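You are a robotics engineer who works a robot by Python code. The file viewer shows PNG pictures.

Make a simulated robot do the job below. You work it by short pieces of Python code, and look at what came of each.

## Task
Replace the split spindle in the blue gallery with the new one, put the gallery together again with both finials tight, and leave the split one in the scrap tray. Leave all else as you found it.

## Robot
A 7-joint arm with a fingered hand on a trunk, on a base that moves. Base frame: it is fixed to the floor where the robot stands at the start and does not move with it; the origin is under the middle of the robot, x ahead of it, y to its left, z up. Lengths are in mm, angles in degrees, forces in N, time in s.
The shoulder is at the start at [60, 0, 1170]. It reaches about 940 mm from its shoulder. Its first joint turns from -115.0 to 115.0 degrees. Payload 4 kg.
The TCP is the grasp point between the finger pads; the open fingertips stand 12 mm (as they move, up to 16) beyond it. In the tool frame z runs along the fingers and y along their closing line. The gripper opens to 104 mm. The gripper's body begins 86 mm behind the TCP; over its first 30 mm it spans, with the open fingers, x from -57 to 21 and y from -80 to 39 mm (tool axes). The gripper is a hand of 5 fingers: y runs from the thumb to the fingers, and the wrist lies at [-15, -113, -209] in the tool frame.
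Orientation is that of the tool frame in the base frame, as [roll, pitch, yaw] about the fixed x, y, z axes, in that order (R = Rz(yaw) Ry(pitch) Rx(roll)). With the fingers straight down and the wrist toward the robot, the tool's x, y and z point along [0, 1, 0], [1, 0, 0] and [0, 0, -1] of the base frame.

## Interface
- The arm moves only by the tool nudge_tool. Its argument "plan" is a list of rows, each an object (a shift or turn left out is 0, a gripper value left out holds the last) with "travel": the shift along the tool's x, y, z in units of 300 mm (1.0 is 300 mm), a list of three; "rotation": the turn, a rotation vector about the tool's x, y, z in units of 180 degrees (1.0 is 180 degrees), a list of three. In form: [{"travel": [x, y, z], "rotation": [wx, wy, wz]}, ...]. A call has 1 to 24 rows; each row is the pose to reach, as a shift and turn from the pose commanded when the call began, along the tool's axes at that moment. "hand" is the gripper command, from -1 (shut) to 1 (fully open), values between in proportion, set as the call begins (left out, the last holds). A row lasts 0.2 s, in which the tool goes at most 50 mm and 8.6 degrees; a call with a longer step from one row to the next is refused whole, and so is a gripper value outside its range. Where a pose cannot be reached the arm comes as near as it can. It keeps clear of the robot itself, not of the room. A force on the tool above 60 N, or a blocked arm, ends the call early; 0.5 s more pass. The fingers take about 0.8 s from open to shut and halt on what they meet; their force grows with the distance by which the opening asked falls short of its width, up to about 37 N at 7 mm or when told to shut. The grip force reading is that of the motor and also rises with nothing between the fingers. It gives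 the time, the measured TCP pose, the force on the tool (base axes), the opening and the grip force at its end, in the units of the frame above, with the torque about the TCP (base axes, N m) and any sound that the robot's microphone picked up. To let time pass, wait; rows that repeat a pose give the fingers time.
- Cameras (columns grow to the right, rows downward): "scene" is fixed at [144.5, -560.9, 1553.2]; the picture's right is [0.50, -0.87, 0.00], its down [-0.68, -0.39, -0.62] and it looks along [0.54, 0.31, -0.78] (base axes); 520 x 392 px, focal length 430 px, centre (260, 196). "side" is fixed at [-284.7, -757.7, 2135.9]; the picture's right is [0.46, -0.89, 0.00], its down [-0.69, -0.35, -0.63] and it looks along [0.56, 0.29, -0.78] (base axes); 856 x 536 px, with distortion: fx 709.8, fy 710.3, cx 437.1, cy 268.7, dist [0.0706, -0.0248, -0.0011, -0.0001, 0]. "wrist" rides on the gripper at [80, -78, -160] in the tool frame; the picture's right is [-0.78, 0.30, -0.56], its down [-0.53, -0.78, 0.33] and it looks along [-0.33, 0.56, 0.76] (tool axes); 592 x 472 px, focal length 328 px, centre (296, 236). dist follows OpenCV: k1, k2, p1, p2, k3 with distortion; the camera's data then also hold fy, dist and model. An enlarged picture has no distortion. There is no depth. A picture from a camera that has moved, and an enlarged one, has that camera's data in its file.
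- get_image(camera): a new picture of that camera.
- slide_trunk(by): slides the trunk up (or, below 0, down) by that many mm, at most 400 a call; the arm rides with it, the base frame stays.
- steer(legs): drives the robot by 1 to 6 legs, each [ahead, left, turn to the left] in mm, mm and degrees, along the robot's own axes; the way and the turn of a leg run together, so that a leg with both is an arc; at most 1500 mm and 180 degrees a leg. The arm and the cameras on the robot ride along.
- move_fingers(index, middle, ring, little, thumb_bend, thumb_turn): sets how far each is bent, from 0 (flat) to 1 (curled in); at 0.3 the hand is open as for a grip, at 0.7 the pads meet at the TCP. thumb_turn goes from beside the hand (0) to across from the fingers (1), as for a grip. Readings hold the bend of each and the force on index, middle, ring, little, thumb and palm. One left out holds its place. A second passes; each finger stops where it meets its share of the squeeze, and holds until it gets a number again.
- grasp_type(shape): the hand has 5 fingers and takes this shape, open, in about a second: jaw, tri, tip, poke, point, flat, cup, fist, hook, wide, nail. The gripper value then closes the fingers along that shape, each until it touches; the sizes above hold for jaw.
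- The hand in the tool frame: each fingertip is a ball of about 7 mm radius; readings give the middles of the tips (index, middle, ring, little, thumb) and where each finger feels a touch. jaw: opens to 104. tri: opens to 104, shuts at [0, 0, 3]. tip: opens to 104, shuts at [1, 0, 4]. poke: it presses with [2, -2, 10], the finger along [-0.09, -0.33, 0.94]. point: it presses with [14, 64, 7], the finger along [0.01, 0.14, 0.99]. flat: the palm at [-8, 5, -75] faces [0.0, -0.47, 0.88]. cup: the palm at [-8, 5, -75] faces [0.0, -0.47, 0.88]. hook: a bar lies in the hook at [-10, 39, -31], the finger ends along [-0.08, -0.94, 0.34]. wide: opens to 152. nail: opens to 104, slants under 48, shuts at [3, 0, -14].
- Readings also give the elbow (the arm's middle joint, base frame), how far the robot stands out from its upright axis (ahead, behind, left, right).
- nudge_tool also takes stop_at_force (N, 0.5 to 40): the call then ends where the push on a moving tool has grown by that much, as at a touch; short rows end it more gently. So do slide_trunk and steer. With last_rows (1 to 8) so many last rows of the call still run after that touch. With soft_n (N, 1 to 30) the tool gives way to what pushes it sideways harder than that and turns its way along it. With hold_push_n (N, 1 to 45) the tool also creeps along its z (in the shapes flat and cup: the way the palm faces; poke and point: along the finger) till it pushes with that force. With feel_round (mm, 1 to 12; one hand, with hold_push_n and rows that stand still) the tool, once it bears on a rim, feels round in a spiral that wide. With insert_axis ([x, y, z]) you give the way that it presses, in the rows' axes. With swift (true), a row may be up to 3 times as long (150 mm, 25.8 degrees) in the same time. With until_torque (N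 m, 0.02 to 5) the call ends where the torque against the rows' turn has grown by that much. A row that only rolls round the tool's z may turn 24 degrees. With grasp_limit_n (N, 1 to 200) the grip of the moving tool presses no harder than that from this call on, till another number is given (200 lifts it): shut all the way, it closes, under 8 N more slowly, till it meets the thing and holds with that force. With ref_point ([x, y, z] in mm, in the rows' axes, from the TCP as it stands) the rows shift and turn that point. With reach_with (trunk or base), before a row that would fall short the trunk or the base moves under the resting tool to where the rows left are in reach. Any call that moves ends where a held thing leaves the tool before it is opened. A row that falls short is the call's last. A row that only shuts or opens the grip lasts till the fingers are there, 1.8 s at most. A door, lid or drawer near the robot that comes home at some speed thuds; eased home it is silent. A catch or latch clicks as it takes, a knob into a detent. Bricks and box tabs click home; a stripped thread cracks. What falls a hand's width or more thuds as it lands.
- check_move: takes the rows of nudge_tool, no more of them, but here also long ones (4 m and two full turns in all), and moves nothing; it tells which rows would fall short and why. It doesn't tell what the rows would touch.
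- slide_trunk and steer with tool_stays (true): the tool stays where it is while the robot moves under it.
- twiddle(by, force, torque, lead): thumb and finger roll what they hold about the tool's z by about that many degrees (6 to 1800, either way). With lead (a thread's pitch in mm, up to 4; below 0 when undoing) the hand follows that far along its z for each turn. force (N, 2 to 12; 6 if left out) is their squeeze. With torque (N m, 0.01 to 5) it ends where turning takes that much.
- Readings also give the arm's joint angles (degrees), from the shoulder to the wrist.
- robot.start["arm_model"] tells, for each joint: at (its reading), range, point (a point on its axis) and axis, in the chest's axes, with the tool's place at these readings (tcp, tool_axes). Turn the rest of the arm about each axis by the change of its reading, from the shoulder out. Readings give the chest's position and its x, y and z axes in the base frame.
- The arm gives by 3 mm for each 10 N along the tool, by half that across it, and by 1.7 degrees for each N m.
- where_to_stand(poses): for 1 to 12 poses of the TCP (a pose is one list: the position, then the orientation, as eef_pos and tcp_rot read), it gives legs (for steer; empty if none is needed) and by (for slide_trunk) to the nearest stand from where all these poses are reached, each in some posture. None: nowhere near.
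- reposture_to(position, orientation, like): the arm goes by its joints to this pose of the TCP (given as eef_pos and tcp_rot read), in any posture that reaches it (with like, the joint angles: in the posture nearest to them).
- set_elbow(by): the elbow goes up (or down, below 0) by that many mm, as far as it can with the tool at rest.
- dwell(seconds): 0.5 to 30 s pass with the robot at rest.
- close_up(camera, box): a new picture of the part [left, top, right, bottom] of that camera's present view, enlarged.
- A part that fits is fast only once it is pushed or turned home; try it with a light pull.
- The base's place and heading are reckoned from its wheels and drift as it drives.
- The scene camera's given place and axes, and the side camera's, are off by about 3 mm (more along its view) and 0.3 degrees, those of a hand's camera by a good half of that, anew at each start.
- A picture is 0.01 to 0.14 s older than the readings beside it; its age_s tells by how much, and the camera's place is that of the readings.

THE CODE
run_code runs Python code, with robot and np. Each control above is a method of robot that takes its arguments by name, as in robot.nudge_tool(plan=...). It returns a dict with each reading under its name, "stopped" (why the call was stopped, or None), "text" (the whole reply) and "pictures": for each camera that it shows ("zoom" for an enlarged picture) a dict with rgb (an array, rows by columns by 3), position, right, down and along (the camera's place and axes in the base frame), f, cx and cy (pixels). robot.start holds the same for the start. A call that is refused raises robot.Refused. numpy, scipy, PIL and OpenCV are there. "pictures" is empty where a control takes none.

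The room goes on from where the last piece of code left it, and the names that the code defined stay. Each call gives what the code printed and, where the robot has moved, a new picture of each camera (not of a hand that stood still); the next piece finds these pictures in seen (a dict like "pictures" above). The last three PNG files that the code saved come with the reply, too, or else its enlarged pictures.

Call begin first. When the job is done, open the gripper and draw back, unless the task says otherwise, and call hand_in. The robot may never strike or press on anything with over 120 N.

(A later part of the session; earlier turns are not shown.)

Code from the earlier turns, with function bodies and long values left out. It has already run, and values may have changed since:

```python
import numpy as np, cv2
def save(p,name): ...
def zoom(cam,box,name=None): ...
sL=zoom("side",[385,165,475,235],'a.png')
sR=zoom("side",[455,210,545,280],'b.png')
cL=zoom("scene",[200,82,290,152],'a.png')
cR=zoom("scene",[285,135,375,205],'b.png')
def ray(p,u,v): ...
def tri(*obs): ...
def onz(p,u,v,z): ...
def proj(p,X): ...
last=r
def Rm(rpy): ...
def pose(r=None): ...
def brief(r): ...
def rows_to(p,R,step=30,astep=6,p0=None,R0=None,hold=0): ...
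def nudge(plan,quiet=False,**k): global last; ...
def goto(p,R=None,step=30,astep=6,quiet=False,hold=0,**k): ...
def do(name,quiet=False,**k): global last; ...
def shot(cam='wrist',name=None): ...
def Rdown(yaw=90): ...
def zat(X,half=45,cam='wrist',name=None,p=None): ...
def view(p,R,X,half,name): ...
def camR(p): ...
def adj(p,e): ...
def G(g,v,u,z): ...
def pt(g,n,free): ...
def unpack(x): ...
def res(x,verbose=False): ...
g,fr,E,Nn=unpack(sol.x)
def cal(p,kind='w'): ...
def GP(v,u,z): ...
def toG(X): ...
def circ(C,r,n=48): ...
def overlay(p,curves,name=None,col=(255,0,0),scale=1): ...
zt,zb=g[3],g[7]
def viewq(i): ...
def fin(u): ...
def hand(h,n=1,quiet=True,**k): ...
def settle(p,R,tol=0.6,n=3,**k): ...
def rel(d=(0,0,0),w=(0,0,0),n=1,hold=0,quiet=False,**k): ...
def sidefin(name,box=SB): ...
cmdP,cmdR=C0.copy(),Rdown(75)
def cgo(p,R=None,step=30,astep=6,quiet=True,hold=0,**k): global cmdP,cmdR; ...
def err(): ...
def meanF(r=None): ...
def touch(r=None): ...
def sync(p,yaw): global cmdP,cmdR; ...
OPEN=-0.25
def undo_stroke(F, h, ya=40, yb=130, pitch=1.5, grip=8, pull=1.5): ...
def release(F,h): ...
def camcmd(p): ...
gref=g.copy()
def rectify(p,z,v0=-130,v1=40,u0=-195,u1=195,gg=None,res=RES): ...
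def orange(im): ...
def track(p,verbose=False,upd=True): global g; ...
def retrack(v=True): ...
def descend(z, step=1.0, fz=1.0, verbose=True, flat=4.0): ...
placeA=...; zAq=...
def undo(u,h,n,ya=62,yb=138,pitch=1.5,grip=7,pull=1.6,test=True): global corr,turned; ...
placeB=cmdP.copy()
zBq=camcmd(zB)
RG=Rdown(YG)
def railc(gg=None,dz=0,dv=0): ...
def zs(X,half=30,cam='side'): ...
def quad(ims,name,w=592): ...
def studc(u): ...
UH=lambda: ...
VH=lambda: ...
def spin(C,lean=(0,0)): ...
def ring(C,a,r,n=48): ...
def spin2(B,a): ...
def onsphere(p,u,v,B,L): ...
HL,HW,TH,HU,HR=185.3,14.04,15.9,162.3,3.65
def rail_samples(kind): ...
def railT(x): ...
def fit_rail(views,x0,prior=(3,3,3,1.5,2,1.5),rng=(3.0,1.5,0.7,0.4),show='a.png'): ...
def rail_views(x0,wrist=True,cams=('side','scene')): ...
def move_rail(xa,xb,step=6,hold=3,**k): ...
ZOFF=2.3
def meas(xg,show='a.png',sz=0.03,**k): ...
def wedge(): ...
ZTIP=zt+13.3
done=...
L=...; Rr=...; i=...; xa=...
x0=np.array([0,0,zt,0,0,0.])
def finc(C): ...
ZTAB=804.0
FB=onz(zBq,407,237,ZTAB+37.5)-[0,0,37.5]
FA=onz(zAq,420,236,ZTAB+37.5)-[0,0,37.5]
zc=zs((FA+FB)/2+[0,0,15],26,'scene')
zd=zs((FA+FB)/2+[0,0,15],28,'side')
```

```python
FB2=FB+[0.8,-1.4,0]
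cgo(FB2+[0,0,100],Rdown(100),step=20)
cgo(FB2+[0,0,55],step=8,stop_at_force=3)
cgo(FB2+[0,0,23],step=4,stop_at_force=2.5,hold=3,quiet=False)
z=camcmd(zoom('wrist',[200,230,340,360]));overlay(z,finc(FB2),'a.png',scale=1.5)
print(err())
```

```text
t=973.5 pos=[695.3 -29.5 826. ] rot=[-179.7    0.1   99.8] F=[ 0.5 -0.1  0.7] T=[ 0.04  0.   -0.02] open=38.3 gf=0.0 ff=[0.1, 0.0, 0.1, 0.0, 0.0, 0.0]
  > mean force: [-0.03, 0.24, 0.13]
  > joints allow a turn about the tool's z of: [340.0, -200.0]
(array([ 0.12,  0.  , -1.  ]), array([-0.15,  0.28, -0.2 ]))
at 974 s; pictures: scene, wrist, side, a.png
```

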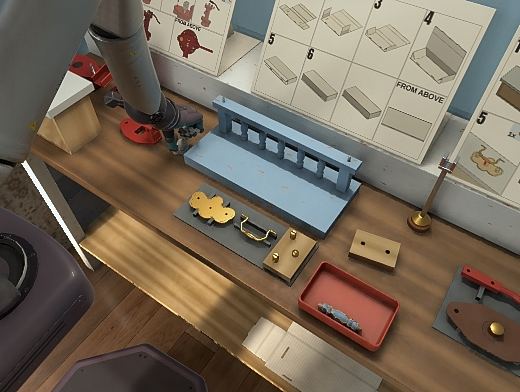

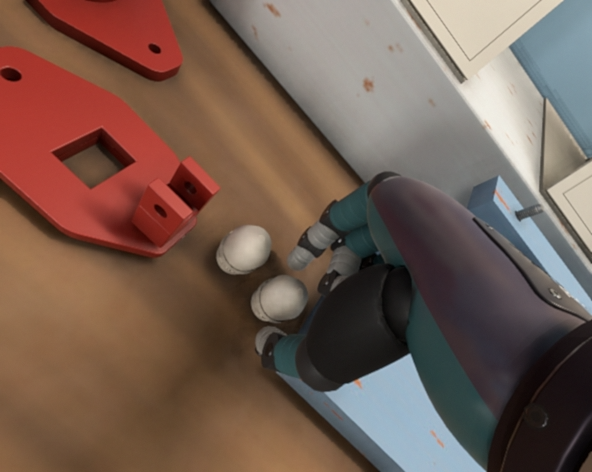

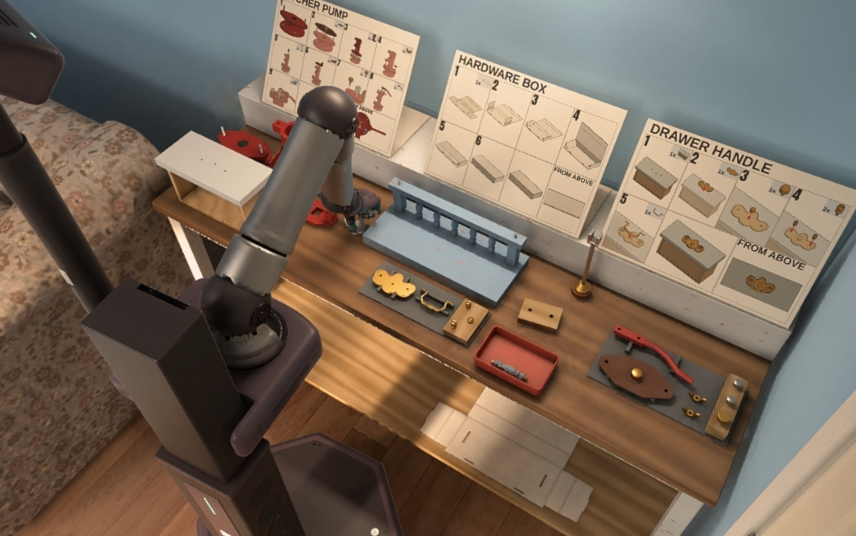

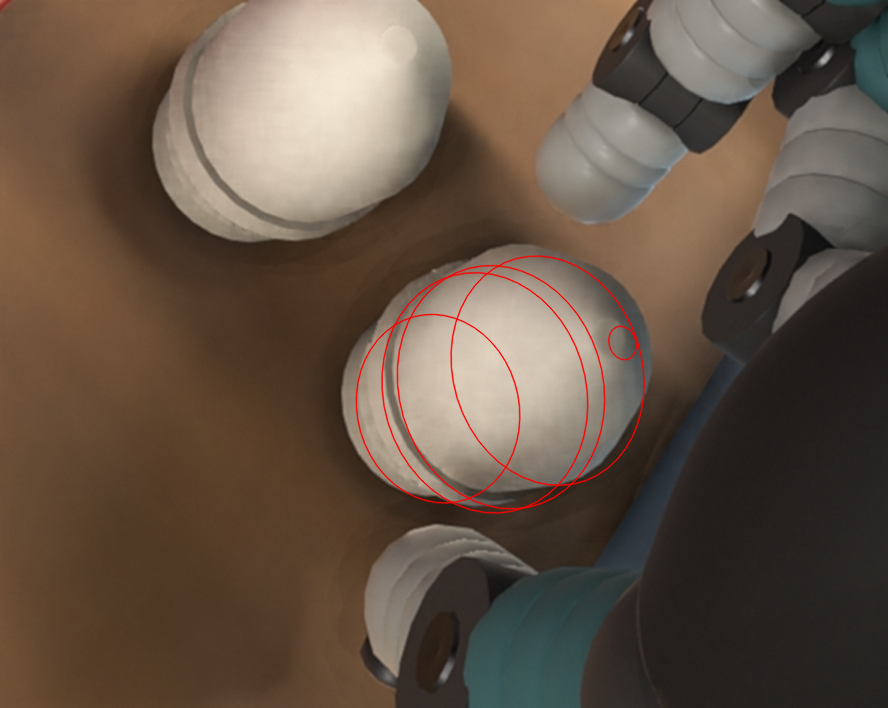

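```python
cgo(cmdP+cmdR@[0.9,0.1,0],hold=1)
hand(-1,5,False,grasp_limit_n=7)
cgo(cmdP+[0,0,20],step=4,hold=2,quiet=False)
cgo([cmdP[0],cmdP[1],995],step=15)
retrack();FL=GP(0,162.3,zt)
YS=100
cgo(FL+[0,0,80],Rdown(YS),step=12)
cgo(FL+[0,0,23+13.3+5],step=6,stop_at_force=2,hold=3,quiet=False);print(err(),last['joint angles'])
C=cmdP-[0,0,23]
zw=camcmd(zoom('wrist',[225,262,325,342]));zc=zs(FL+[0,0,25],20,'scene');zd=zs(FL+[0,0,25],22,'side')
cur=[circ(C,11),circ(C+[0,0,11],13.5),circ(C+[0,0,37.5],1.7),circ(FL+[0,0,13.3],2.1),circ(FL,3)]+railc()
overlay(zw,cur,'a.png');overlay(zc,cur,'b.png');overlay(zd,cur,'c.png');
```

```text
t=976.2 pos=[695.3 -29.5 826.1] rot=[-179.7    0.1   99.8] F=[-0.6 -0.9 -0.1] T=[ 0.    0.01 -0.03] open=21.5 gf=6.8 ff=[6.5, 0.1, 0.0, 0.0, 6.6, 0.0]
  > mean force: [0.09, -0.12, 0.1]
  > touch: [[0.9, 13.8, 4.1], -, -, -, [-1.0, -13.3, 2.1]]
  > joints allow a turn about the tool's z of: [340.0, -200.0]
t=977.7 pos=[694.8 -28.3 845.2] rot=[-179.7    0.1   99.8] F=[ 0.3 -0.5 -0.4] T=[ 0.01 -0.02 -0.01] open=20.8 gf=6.6 ff=[6.8, 0.0, 0.1, 0.0, 6.8, 0.0]
  > mean force: [0.19, 0.23, 0.09]
  > touch: [[-0.5, 12.0, 3.5], -, -, -, [0.8, -13.6, 2.9]]
  > joints allow a turn about the tool's z of: [340.0, -200.0]
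track n 12 dv,du,dyaw [ 4.67 -2.46] -0.661 rms 0.02
t=985.0 pos=[788.9 -94.1 956.3] rot=[180.    0.   99.8] F=[-0.2 -0.1 -0.2] T=[0.   0.02 0.02] open=20.8 gf=6.9 ff=[6.9, 0.0, 0.0, 0.0, 6.7, 0.1]
  > mean force: [0.07, 0.12, -0.63]
  > touch: [[-0.2, 11.8, 3.9], -, -, -, [0.6, -13.0, 2.7]]
  > joints allow a turn about the tool's z of: [150.0, -130.0]
(array([ 0.43,  0.63, -0.6 ]), array([ 0. ,  0. , -0.2])) [1.7, 44.6, 2.6, 91.7, 32.2, 8.4, -40.8]
at 985 s; pictures: scene, wrist, side, a.png, b.png, c.png
```

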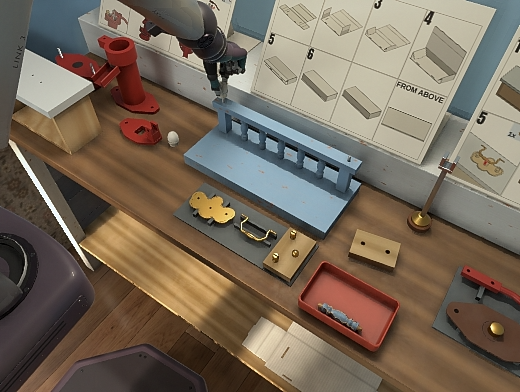

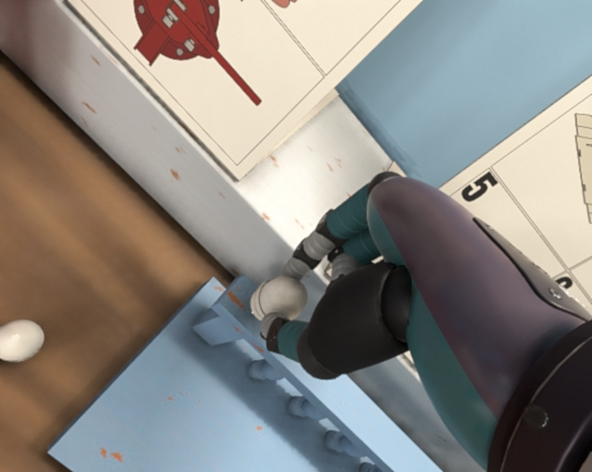

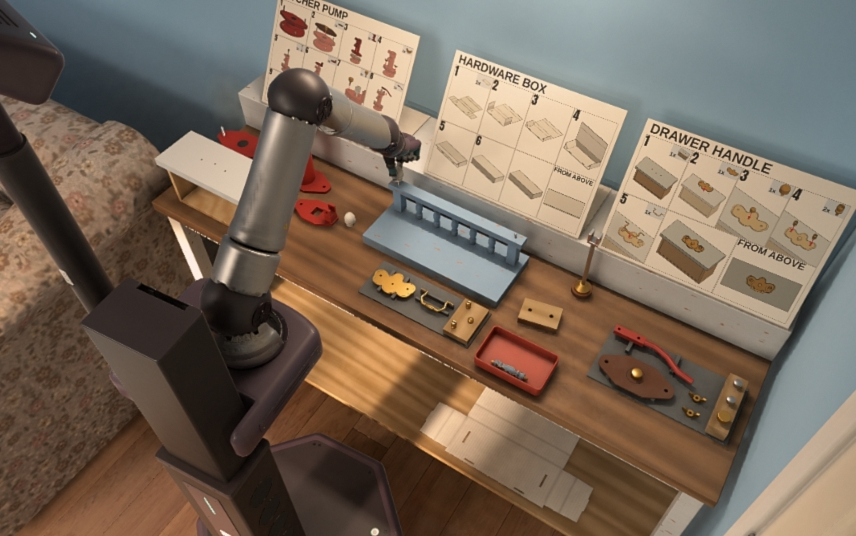

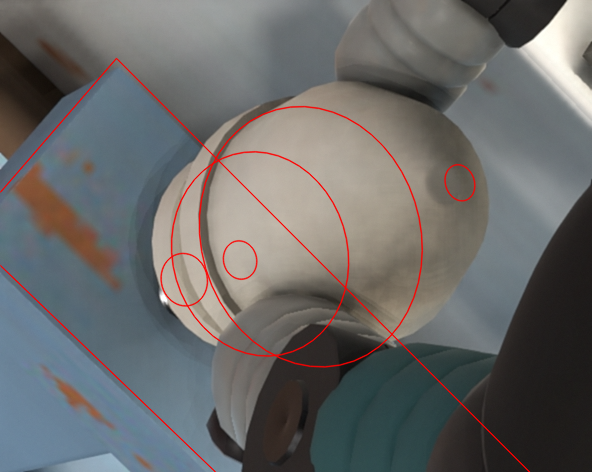

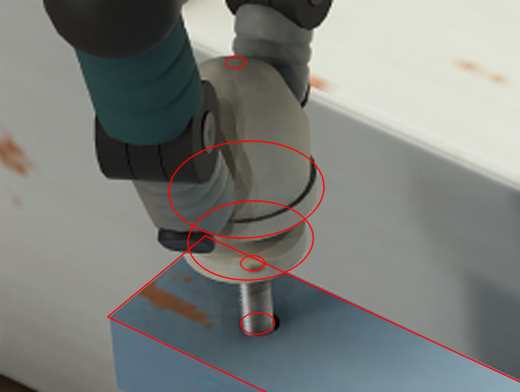

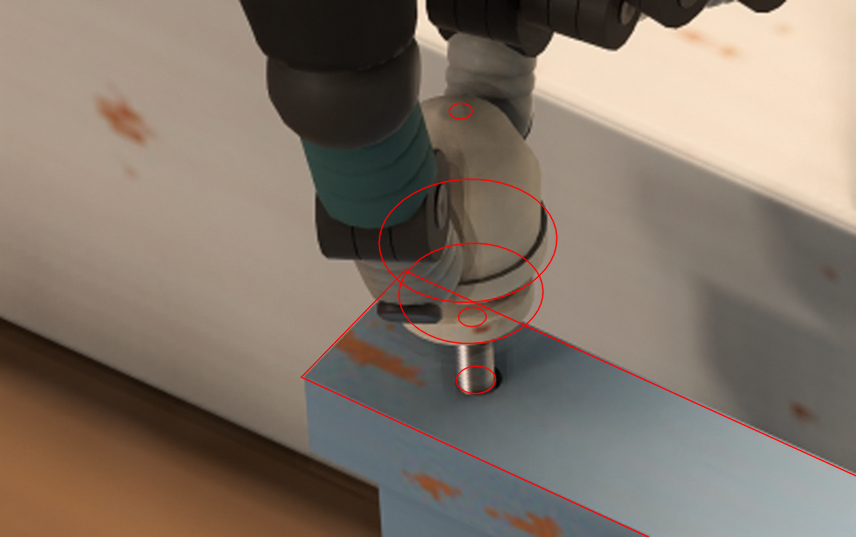

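```python
cgo(cmdP+[0.4,-1.2,-2],step=2,hold=1)
hit=descend(zt+26,step=1.2,fz=1.0,flat=2.5)
print(hit,cmdP-FL,touch())
C=cmdP-[0,0,23];C[:2]=FL[:2]
cur=[circ(C,11),circ(C+[0,0,11],13.5),circ(C+[0,0,37.5],1.7)]
quad([overlay(camcmd(zoom('wrist',[225,262,325,342])),cur),overlay(zs(FL+[0,0,25],20,'scene'),cur),overlay(zs(FL+[0,0,25],22,'side'),cur)],'a.png')
```

```text
953.7 [ 0.03 -0.09 -0.02] [0.0, 0.03, 0.01]
952.5 [-0.71  0.34  1.16] [-0.02, 0.04, -0.02]
True [ 0.4 -1.2 36.9] touch: [[0.3, 12.0, 4.0], -, -, -, [-0.2, -13.6, 2.8]]
at 988 s; pictures: scene, wrist, side, a.png
```

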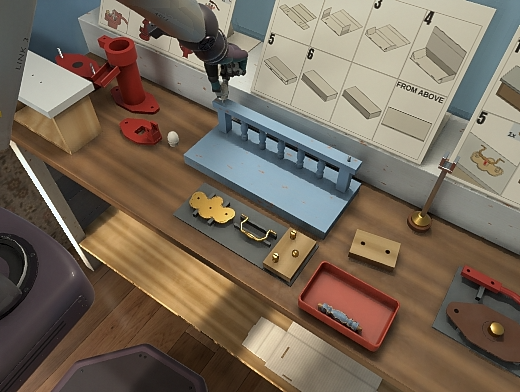

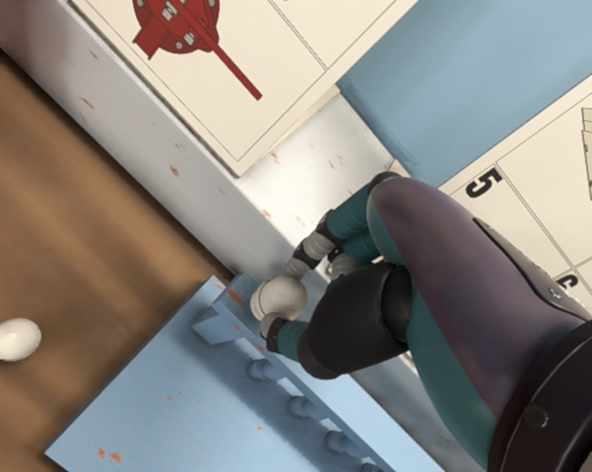

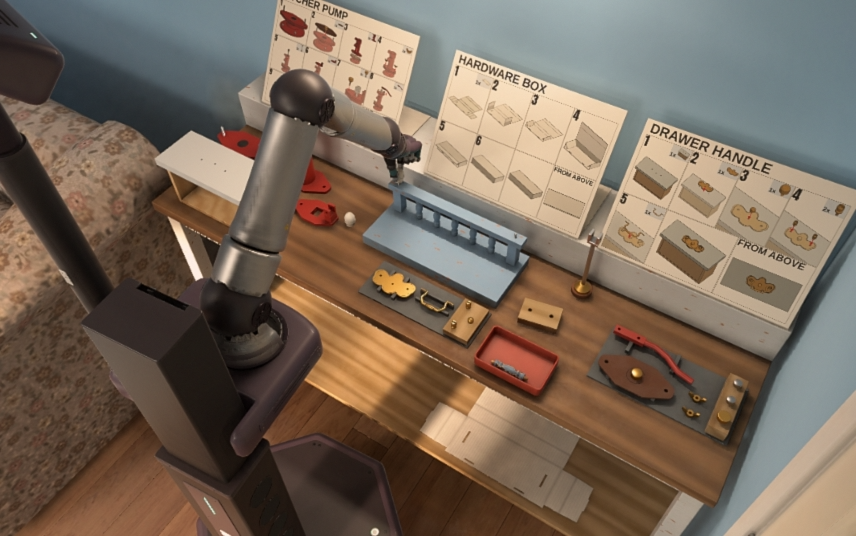

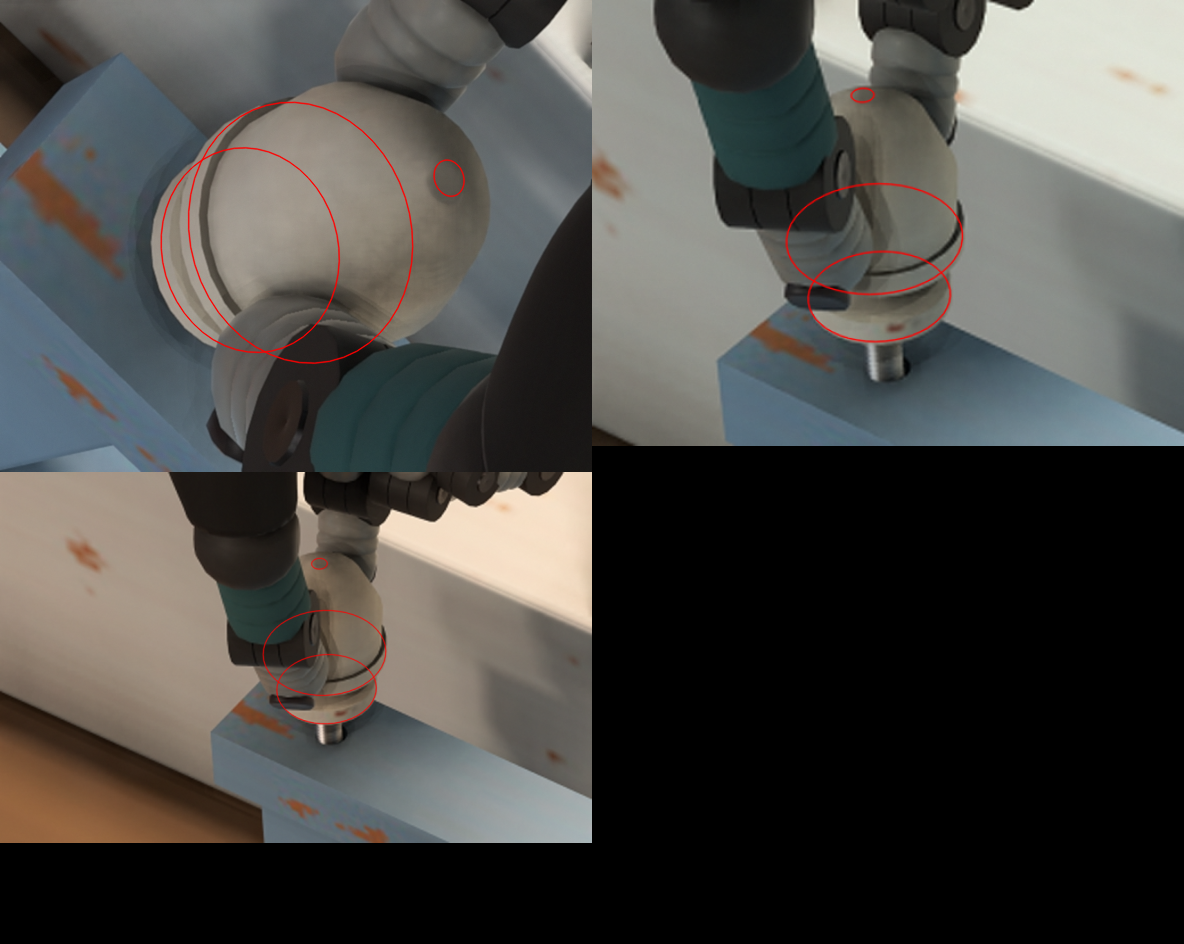

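```python
def seat(zmin,n=12,dz=0.8,fz=1.2):
    for i in range(n):
        f=meanF(); lat=np.array([f[0],f[1],0]); nl=np.linalg.norm(lat)
        mv=np.clip(lat*0.6,-0.6,0.6) if nl>0.35 else lat*0
        d=dz if f[2]<fz*0.7 else 0.0
        if d==0 and nl<=0.35: return True
        cgo(cmdP+mv-[0,0,d],hold=6);print(cmdP-FL,meanF(),last['ft_torque'])
        if cmdP[2]<zmin: return False
seat(zt+27)
C=cmdP-[0,0,23];C[:2]=FL[:2]
cur=[circ(C,11),circ(C+[0,0,11],13.5),circ(C+[0,0,37.5],1.7)]
quad([overlay(camcmd(zoom('wrist',[225,262,325,342])),cur),overlay(zs(FL+[0,0,25],20,'scene'),cur)],'a.png')
```

```text
[-0.03 -1.   36.9 ] [-0.68 -0.26  1.68] [0.01, 0.04, 0.01]
[-0.43 -1.15 36.9 ] [-0.46  0.09  1.12] [-0.02, 0.02, -0.03]
[-0.71 -1.1  36.9 ] [-0.31 -0.07 -0.14] [0.01, 0.04, 0.0]
[-0.71 -1.1  36.1 ] [-0.43 -0.11  0.29] [0.0, 0.0, 0.0]
[-0.97 -1.16 35.3 ] [-0.09  0.25 -0.17] [0.0, 0.06, -0.05]
[-0.97 -1.16 34.5 ] [-0.44  0.15  0.01] [0.02, 0.0, 0.02]
[-1.23 -1.07 33.7 ] [-0.24 -0.16 -0.17] [-0.02, -0.04, -0.02]
[-1.23 -1.07 32.9 ] [0.07 0.21 0.05] [0.0, -0.02, 0.03]
[-1.23 -1.07 32.1 ] [ 0.03  0.26 -0.08] [-0.02, -0.02, 0.0]
[-1.23 -1.07 31.3 ] [-0.12 -0.04 -0.2 ] [-0.01, 0.0, 0.0]
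[-1.23 -1.07 30.5 ] [-0.05  0.07  0.33] [0.01, 0.0, -0.02]
[-1.23 -1.07 29.7 ] [ 0.39  0.2  -0.14] [-0.02, -0.01, -0.01]
at 1006 s; pictures: scene, wrist, side, a.png
```

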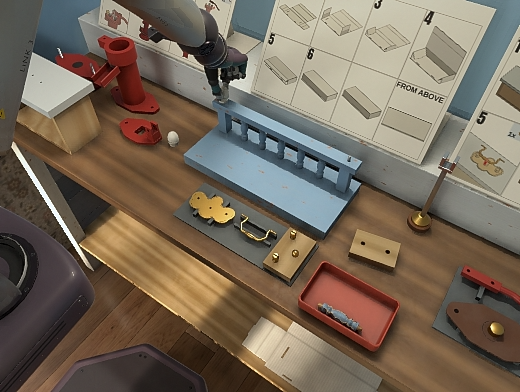

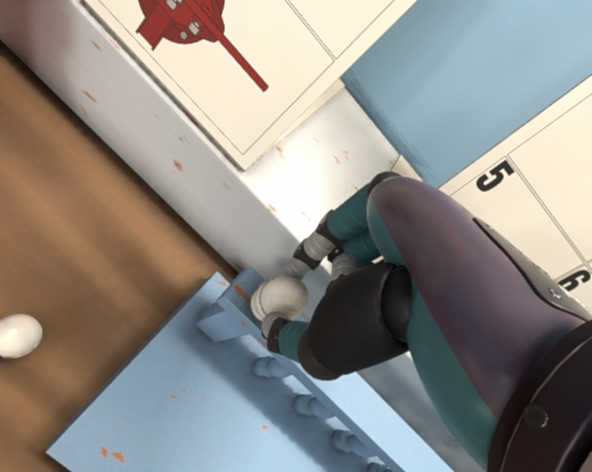

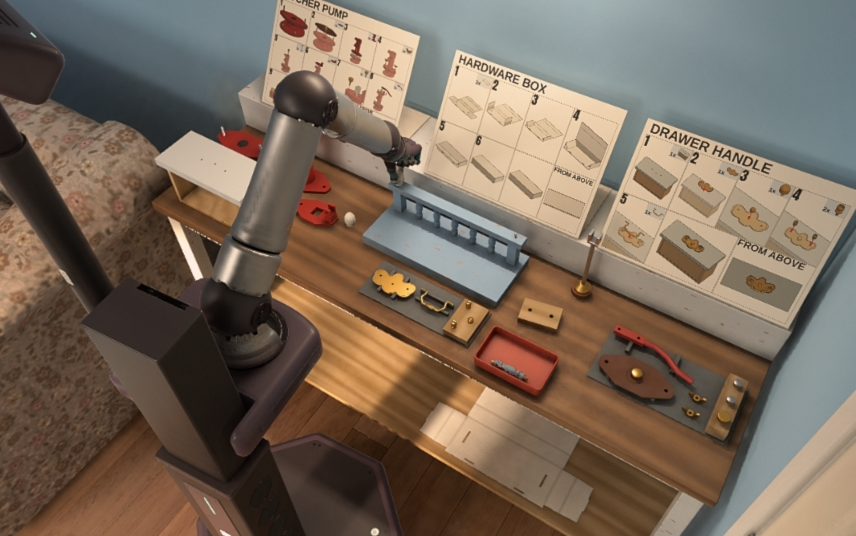

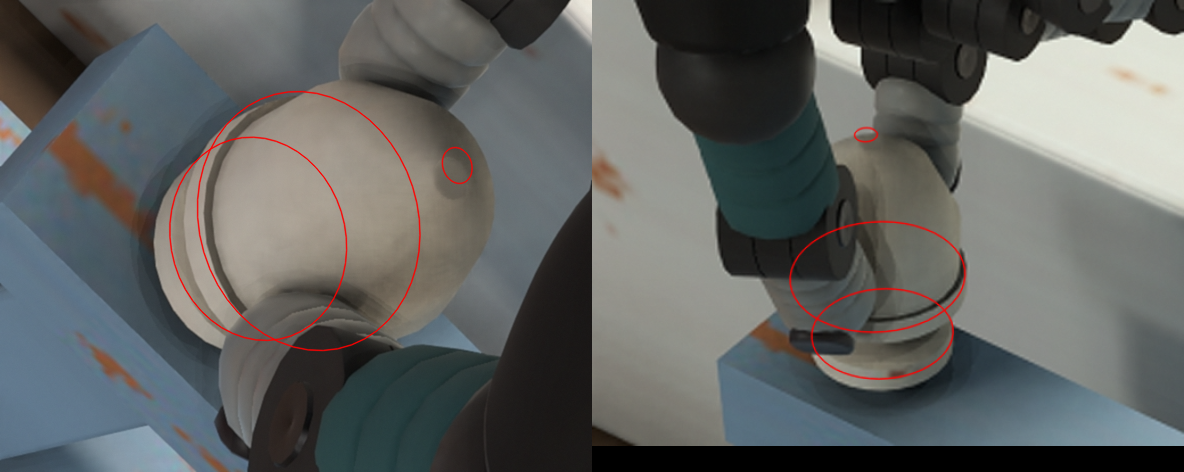

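```python
seat(zt+24,n=8,dz=0.6,fz=1.6)
brief(last)
C=cmdP-[0,0,24.3];C[:2]=FL[:2]
cur=[circ(C,11),circ(C+[0,0,11],13.5),circ(C+[0,0,37.5],1.7),circ(FL,11)]
quad([overlay(zs(FL+[0,0,25],22,'side'),cur),overlay(zs(FL+[0,0,25],20,'scene'),cur)],'a.png')
```

```text
[-1.   -0.95 29.1 ] [-0.29  0.13 -0.6 ] [0.0, -0.03, -0.01]
[-1.   -0.95 28.5 ] [-0.48 -0.29  1.31] [-0.01, 0.02, -0.04]
[-1.29 -1.13 28.5 ] [1.23 0.56 1.46] [0.01, -0.04, -0.02]
[-0.69 -0.79 28.5 ] [0.76 0.22 0.34] [0.02, -0.03, 0.0]
[-0.23 -0.66 27.9 ] [-1.75 -0.52  2.02] [-0.03, -0.01, -0.02]
[-0.83 -0.97 27.9 ] [-1.19 -0.53  2.07] [0.0, 0.0, 0.0]
[-1.43 -1.29 27.9 ] [1.08 0.47 1.83] [0.0, 0.01, 0.03]
[-0.83 -1.01 27.9 ] [ 1.6  -0.92  2.34] [-0.02, -0.01, -0.03]
t=1017.8 pos=[787.2 -94.7 944.3] rot=[180.    0.   99.7] F=[ 1.8 -1.5  1.9] T=[-0.02 -0.01 -0.03] open=20.5 gf=6.4 ff=[7.4, 0.0, 0.0, 0.0, 6.1, 0.0]
  > mean force: [1.6, -0.92, 2.34]
  > touch: [[0.1, 13.0, 3.9], -, -, -, [-0.4, -12.8, 1.2]]
  > joints allow a turn about the tool's z of: [150.0, -130.0]
at 1018 s; pictures: scene, wrist, side, a.png
```

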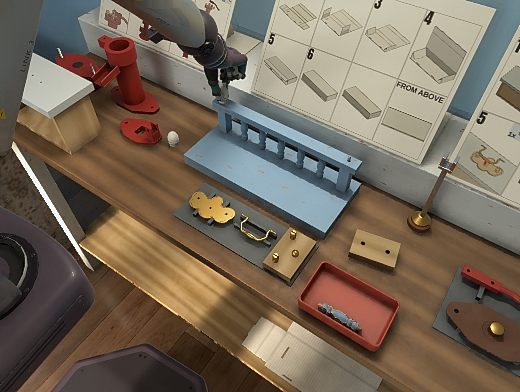

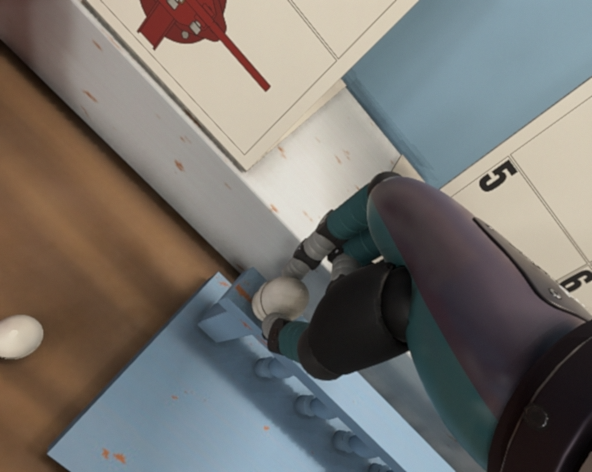

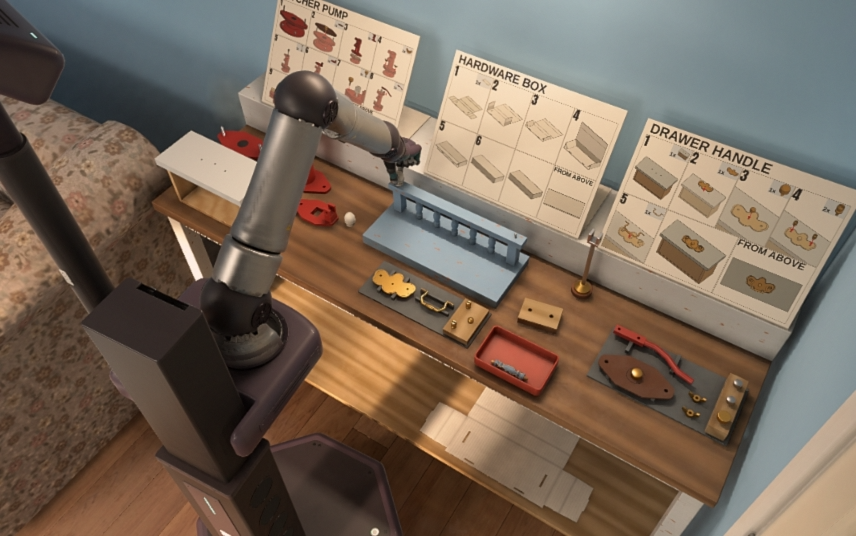

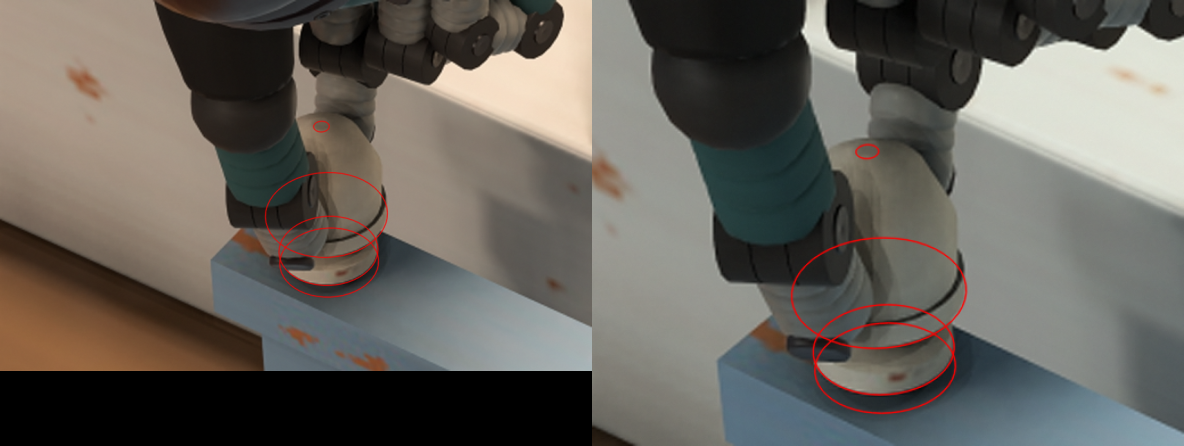

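```python
def meanT(n=4):
    T=[]
    for i in range(n): do('dwell',True,seconds=0.5);T.append(last['ft_torque'])
    return np.mean(T,0)
cgo(cmdP+[0.3,-0.1,-0.1],Rdown(60),astep=3,hold=3,until_torque=0.12,quiet=False)
hL=cmdP[2]-zt
hand(OPEN,3)
tcorr=np.array([1.0,-0.8,0.0]);screwed=40
def screw(u,h,n,ya=136,yb=62,pitch=1.0,grip=7,push=0.5,test=False,tq=0.09):
    global screwed,tcorr
    Fp=None
    for i in range(n):
        retrack(False); F=GP(0,u,zt)
        if Fp is not None:
            mv=F-Fp; tcorr[:2]+=np.clip(-0.6*mv[:2],-0.5,0.5)
            if np.linalg.norm(mv)>0.15: print('   moved',mv[:2],'corr',tcorr[:2])
        Fp=F
        cgo(F+[0,0,h],Rdown(ya+5),astep=7)
        cgo(F+[0,0,h],Rdown(ya),astep=3)
        hand(-1,3,grasp_limit_n=grip); t0=touch()
        h2=h-pitch*(ya-yb)/360
        r=cgo(F+tcorr+[0,0,h2-push],Rdown(yb),astep=3.7,hold=3,until_torque=tq); f1=meanF(); T=last['ft_torque']
        yaw=last['tcp_rot'][2];screwed+=ya-yaw;h-=pitch*(ya-yaw)/360
        print(f"{screwed:.0f} h={h:.2f} f1={f1} T={T} {t0} {touch()}")
        if r.get('stopped'): return h,'stop'
        if test:
            cgo(F+tcorr+[0,0,h+1.8],hold=5); print('  pull',meanF())
        release(F+tcorr,h)
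    return h,'more'
hL=23+4.2
hL,st=screw(162.3,hL,2);hL,st=screw(162.3,hL,1,test=True);print(hL,st)
def finview(u,name,gap):
    F=GP(0,u,zt);cur=[circ(F+[0,0,gap],11)[12:37],circ(F+[0,0,gap+37.5],1.7)]
    quad([overlay(zs(F+[0,0,20],20,'side'),cur),overlay(zs(F+[0,0,20],18,'scene'),cur)],name)
finview(162.3,'a.png',hL-23)
```

```text
t=1022.0 pos=[788.7 -95.1 944.1] rot=[-179.7    0.1   59.8] F=[-0.8  1.1  1.5] T=[-0.01 -0.04 -0.01] open=19.6 gf=6.6 ff=[6.0, 0.0, 0.0, 0.1, 7.2, 0.1]
  > mean force: [-0.92, 0.29, 1.31]
  > touch: [[0.1, 12.0, 4.6], -, -, -, [-0.5, -12.7, 2.9]]
  > joints allow a turn about the tool's z of: [110.0, -170.0]
114 h=26.99 f1=[-0.19 -2.55  1.98] T=[-0.03, -0.05, 0.01] touch: [[0.7, 10.1, 2.6], -, -, -, [0.4, -15.1, 2.4]] touch: [[-0.3, 12.2, 4.0], -, -, -, [-0.5, -13.9, 3.4]]
188 h=26.79 f1=[-2.54 -2.88 -0.01] T=[0.01, 0.02, 0.05] touch: [[0.6, 11.4, 5.5], -, -, -, [-0.6, -14.1, 2.4]] touch: [[0.6, 10.3, 3.4], -, -, -, [-0.4, -13.8, 2.5]]
262 h=26.58 f1=[-0.1  -3.6   0.73] T=[-0.02, -0.02, 0.03] touch: [[1.0, 11.1, 4.5], -, -, -, [0.0, -13.7, 2.8]] touch: [[0.1, 10.8, 3.8], -, -, -, [0.3, -13.6, 3.2]]
  pull [-0.6  -2.62  0.  ]
26.58388888888889 more
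at 1067 s; pictures: scene, wrist, side, a.png
```

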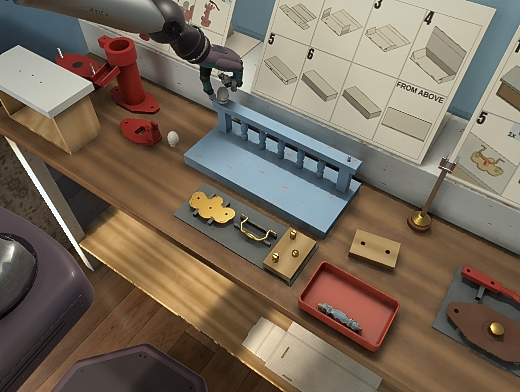

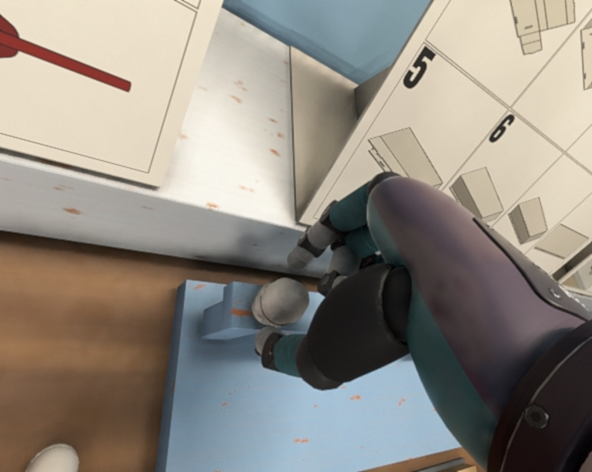

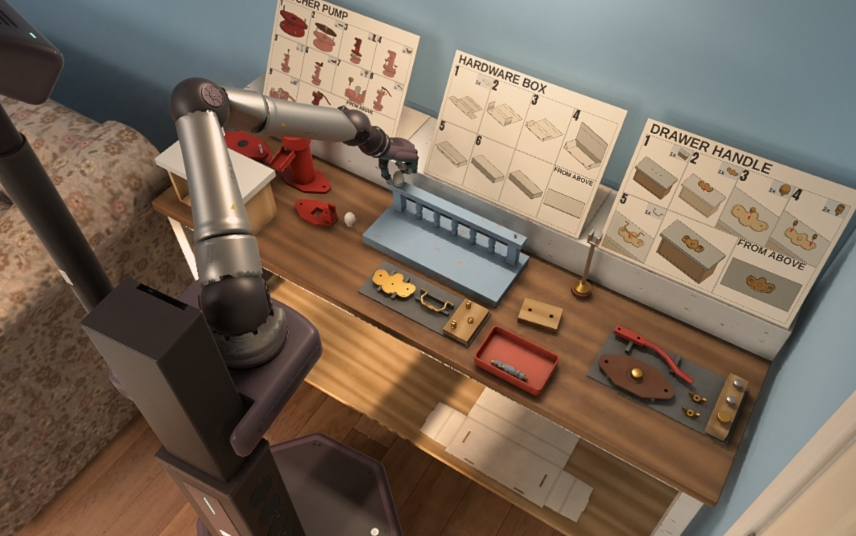

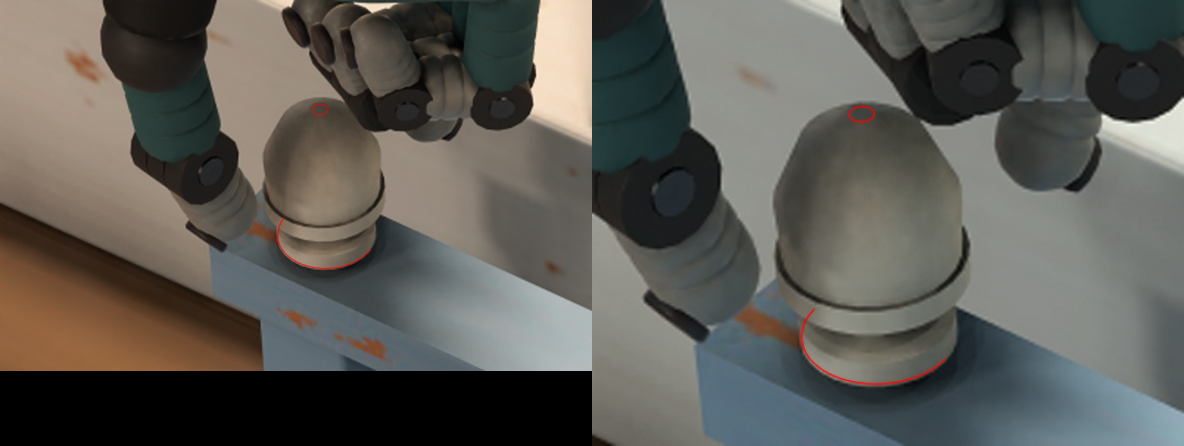

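```python
def gap_of(u,g0,cam='scene',p=None,rng=2.0):
    F=GP(0,u,zt);p=p or zs(F+[0,0,10],18 if cam=='scene' else 20,cam)
    im=cv2.GaussianBlur(np.log(np.asarray(p['rgb']).astype(np.float32)+15),(0,0),1.2)
    d=p['position']-F;a0=np.arctan2(d[1],d[0]);an=a0+np.radians(np.linspace(-35,45,25))
    gs=np.arange(g0-rng,g0+rng,0.1);val=[]
    for h in gs:
        pts=np.array([proj(p,F+[11*np.cos(t),11*np.sin(t),h]) for t in an])-0.5
        val.append(cv2.remap(im,pts[:,0].astype(np.float32)[None],pts[:,1].astype(np.float32)[None],cv2.INTER_LINEAR)[0][:,0].mean())
    dv=np.gradient(np.array(val));j=int(np.argmax(dv));return round(float(gs[j]),2)
print('original',gap_of(162.3,0,p=None) if False else '',gap_of(162.3,3.5),gap_of(162.3,3.5,'side'))
gs=g.copy();g=gref.copy();print('gap as first found L',gap_of(162.3,0,p=cal(cL,'scene')),gap_of(162.3,0,p=cal(sL,'side')),'R',gap_of(-162.3,0,p=cal(cR,'scene')),gap_of(-162.3,0,p=cal(sR,'side')));g=gs
toff=np.array([-0.9,-1.0,0.0])
def screw(u,h,n,ya=136,yb=62,pitch=1.0,grip=7,push=0.6,test=False,tq=0.09):
    global screwed,tcorr
    Fp=None
    for i in range(n):
        retrack(False); F=GP(0,u,zt)+toff
        if Fp is not None:
            mv=F-Fp; tcorr[:2]+=np.clip(-0.6*mv[:2],-0.5,0.5)
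            if np.linalg.norm(mv)>0.15: print('   moved',mv[:2],'corr',tcorr[:2])
        Fp=F
        cgo(F+[0,0,h],Rdown(ya+5),astep=7)
        cgo(F+[0,0,h],Rdown(ya),astep=3)
        hand(-1,3,grasp_limit_n=grip); t0=touch()
        h2=h-pitch*(ya-yb)/360
        r=cgo(F+tcorr+[0,0,h2-push],Rdown(yb),astep=3.7,hold=3,until_torque=tq); f1=meanF(); T=last['ft_torque']
        yaw=last['tcp_rot'][2];screwed+=ya-yaw;h-=pitch*(ya-yaw)/360
        s=f"{screwed:.0f} h={h:.2f} f1={f1} T={T} {t0} {touch()}".replace(', -, -, -,',',').replace('touch: ','')
        if r.get('stopped'): print(s);return h,'stop'
        if test:
            cgo(F+tcorr+[0,0,h+2.2],hold=5); s+=f' pull {meanF()}'
        release(F+tcorr,h)
        print(s,'gap',gap_of(u,h-23),gap_of(u,h-23,'side'))
    return h,'more'
hL,st=screw(162.3,hL,3);hL,st=screw(162.3,hL,1,test=True);print(hL,st)
finview(162.3,'a.png',hL-23)
```

```text
original  3.2 3.2
gap as first found L 1.3 -0.2 R -0.4 -0.3
336 h=26.38 f1=[-2.12 -2.2   0.04] T=[-0.01, 0.02, 0.06] [[1.1, 11.2, 3.7], [-1.1, -12.4, 3.2]] [[1.2, 11.1, 3.9], [0.5, -13.2, 3.4]] gap 3.08 2.98
410 h=26.17 f1=[-1.06 -1.6  -0.04] T=[-0.01, 0.01, 0.0] [[-0.4, 11.8, 3.3], [-1.1, -13.1, 2.6]] [[-0.7, 12.5, 4.1], [-0.7, -12.6, 2.5]] gap 2.87 2.87
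484 h=25.97 f1=[-1.52 -2.37  0.24] T=[0.01, 0.01, 0.0] [[1.2, 12.4, 4.0], [-0.5, -13.0, 3.2]] [[1.0, 12.1, 3.3], [0.0, -12.0, 3.1]] gap 2.57 2.67
558 h=25.76 f1=[-2.1  -2.18 -0.07] T=[0.01, 0.01, 0.01] [[1.1, 12.1, 4.2], [0.0, -12.9, 3.5]] [[0.7, 11.7, 3.7], [0.4, -13.3, 2.8]] pull [-1.24 -2.02 -3.69] gap 2.56 2.76
25.76194444444445 more
at 1124 s; pictures: scene, wrist, side, a.png
```

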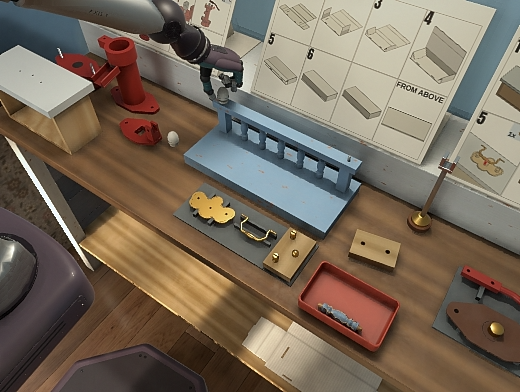

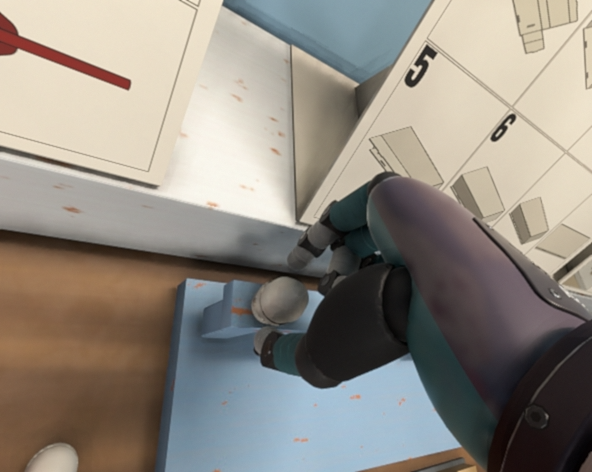

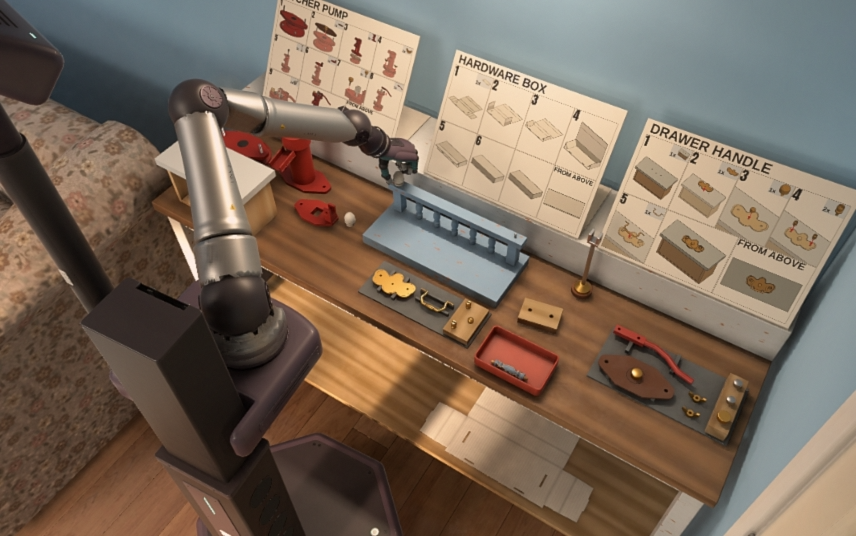

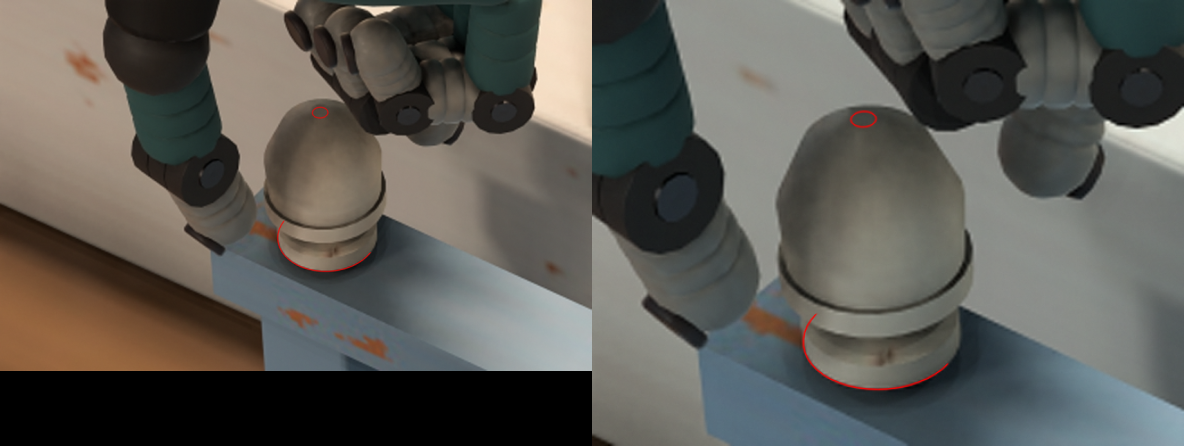

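```python
tcorr+=[-0.6,-0.7,0]
hL,st=screw(162.3,hL,10);print(hL,st)
finview(162.3,'a.png',hL-23)
```

```text
632 h=25.56 f1=[-1.58 -1.83  0.07] T=[0.02, 0.0, 0.04] [[0.7, 11.9, 3.3], [-0.5, -14.2, 3.0]] [[-0.1, 11.8, 3.5], [-0.1, -12.7, 3.2]] gap 2.16 2.26
706 h=25.35 f1=[-0.67 -0.32  0.25] T=[0.03, 0.02, 0.02] [[0.1, 13.1, 3.1], [-0.4, -13.2, 2.8]] [[0.9, 11.4, 3.0], [0.0, -13.0, 1.6]] gap 1.95 2.05
779 h=25.15 f1=[-1.27 -0.14  1.32] T=[0.01, 0.02, 0.0] [[0.2, 11.9, 3.7], [1.1, -13.6, 1.8]] [[0.6, 10.6, 4.0], [-0.7, -14.1, 2.7]] gap 1.75 1.85
853 h=24.94 f1=[-1.48 -1.45  0.95] T=[-0.02, -0.01, 0.07] [[1.2, 12.3, 4.2], [1.3, -14.1, 3.3]] [[0.6, 11.3, 3.2], [1.3, -13.6, 2.8]] gap 1.64 1.74
927 h=24.74 f1=[-0.38 -1.43  0.88] T=[-0.03, -0.01, 0.05] [[0.3, 11.9, 3.9], [-0.2, -13.8, 1.7]] [[0.3, 11.3, 4.1], [-0.4, -13.5, 2.0]] gap 1.44 1.54
1001 h=24.53 f1=[ 2.7  -0.04 -0.03] T=[-0.01, -0.04, 0.01] [[-0.2, 11.1, 3.8], [0.2, -14.5, 2.0]] [[0.0, 11.4, 3.5], [0.6, -14.8, 2.0]] gap 1.23 1.23
1075 h=24.32 f1=[-1.66  0.13  0.23] T=[-0.01, 0.02, 0.01] [[0.1, 12.3, 3.5], [1.3, -14.1, 2.4]] [[0.0, 12.0, 3.7], [-0.2, -14.1, 3.4]] gap 1.02 1.12
1150 h=24.12 f1=[-1.09 -2.59 -0.08] T=[0.04, -0.02, 0.04] [[0.1, 13.0, 4.5], [-0.6, -13.9, 2.6]] [[0.7, 12.4, 4.0], [1.4, -13.1, 3.3]] gap 0.82 0.92
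1224 h=23.91 f1=[-0.65 -0.87  1.46] T=[-0.01, 0.02, 0.05] [[1.2, 12.5, 4.1], [-0.3, -13.6, 3.4]] [[-0.3, 12.0, 4.2], [-1.8, -13.2, 2.2]] gap 0.61 0.71
1297 h=23.71 f1=[ 0.32 -1.19  1.31] T=[-0.02, -0.01, 0.01] [[0.9, 11.7, 3.7], [0.1, -14.3, 2.7]] [[-0.3, 12.2, 4.0], [-0.6, -13.7, 1.7]] gap 0.41 0.51
23.707222222222228 more
at 1261 s; pictures: scene, wrist, side, a.png
```

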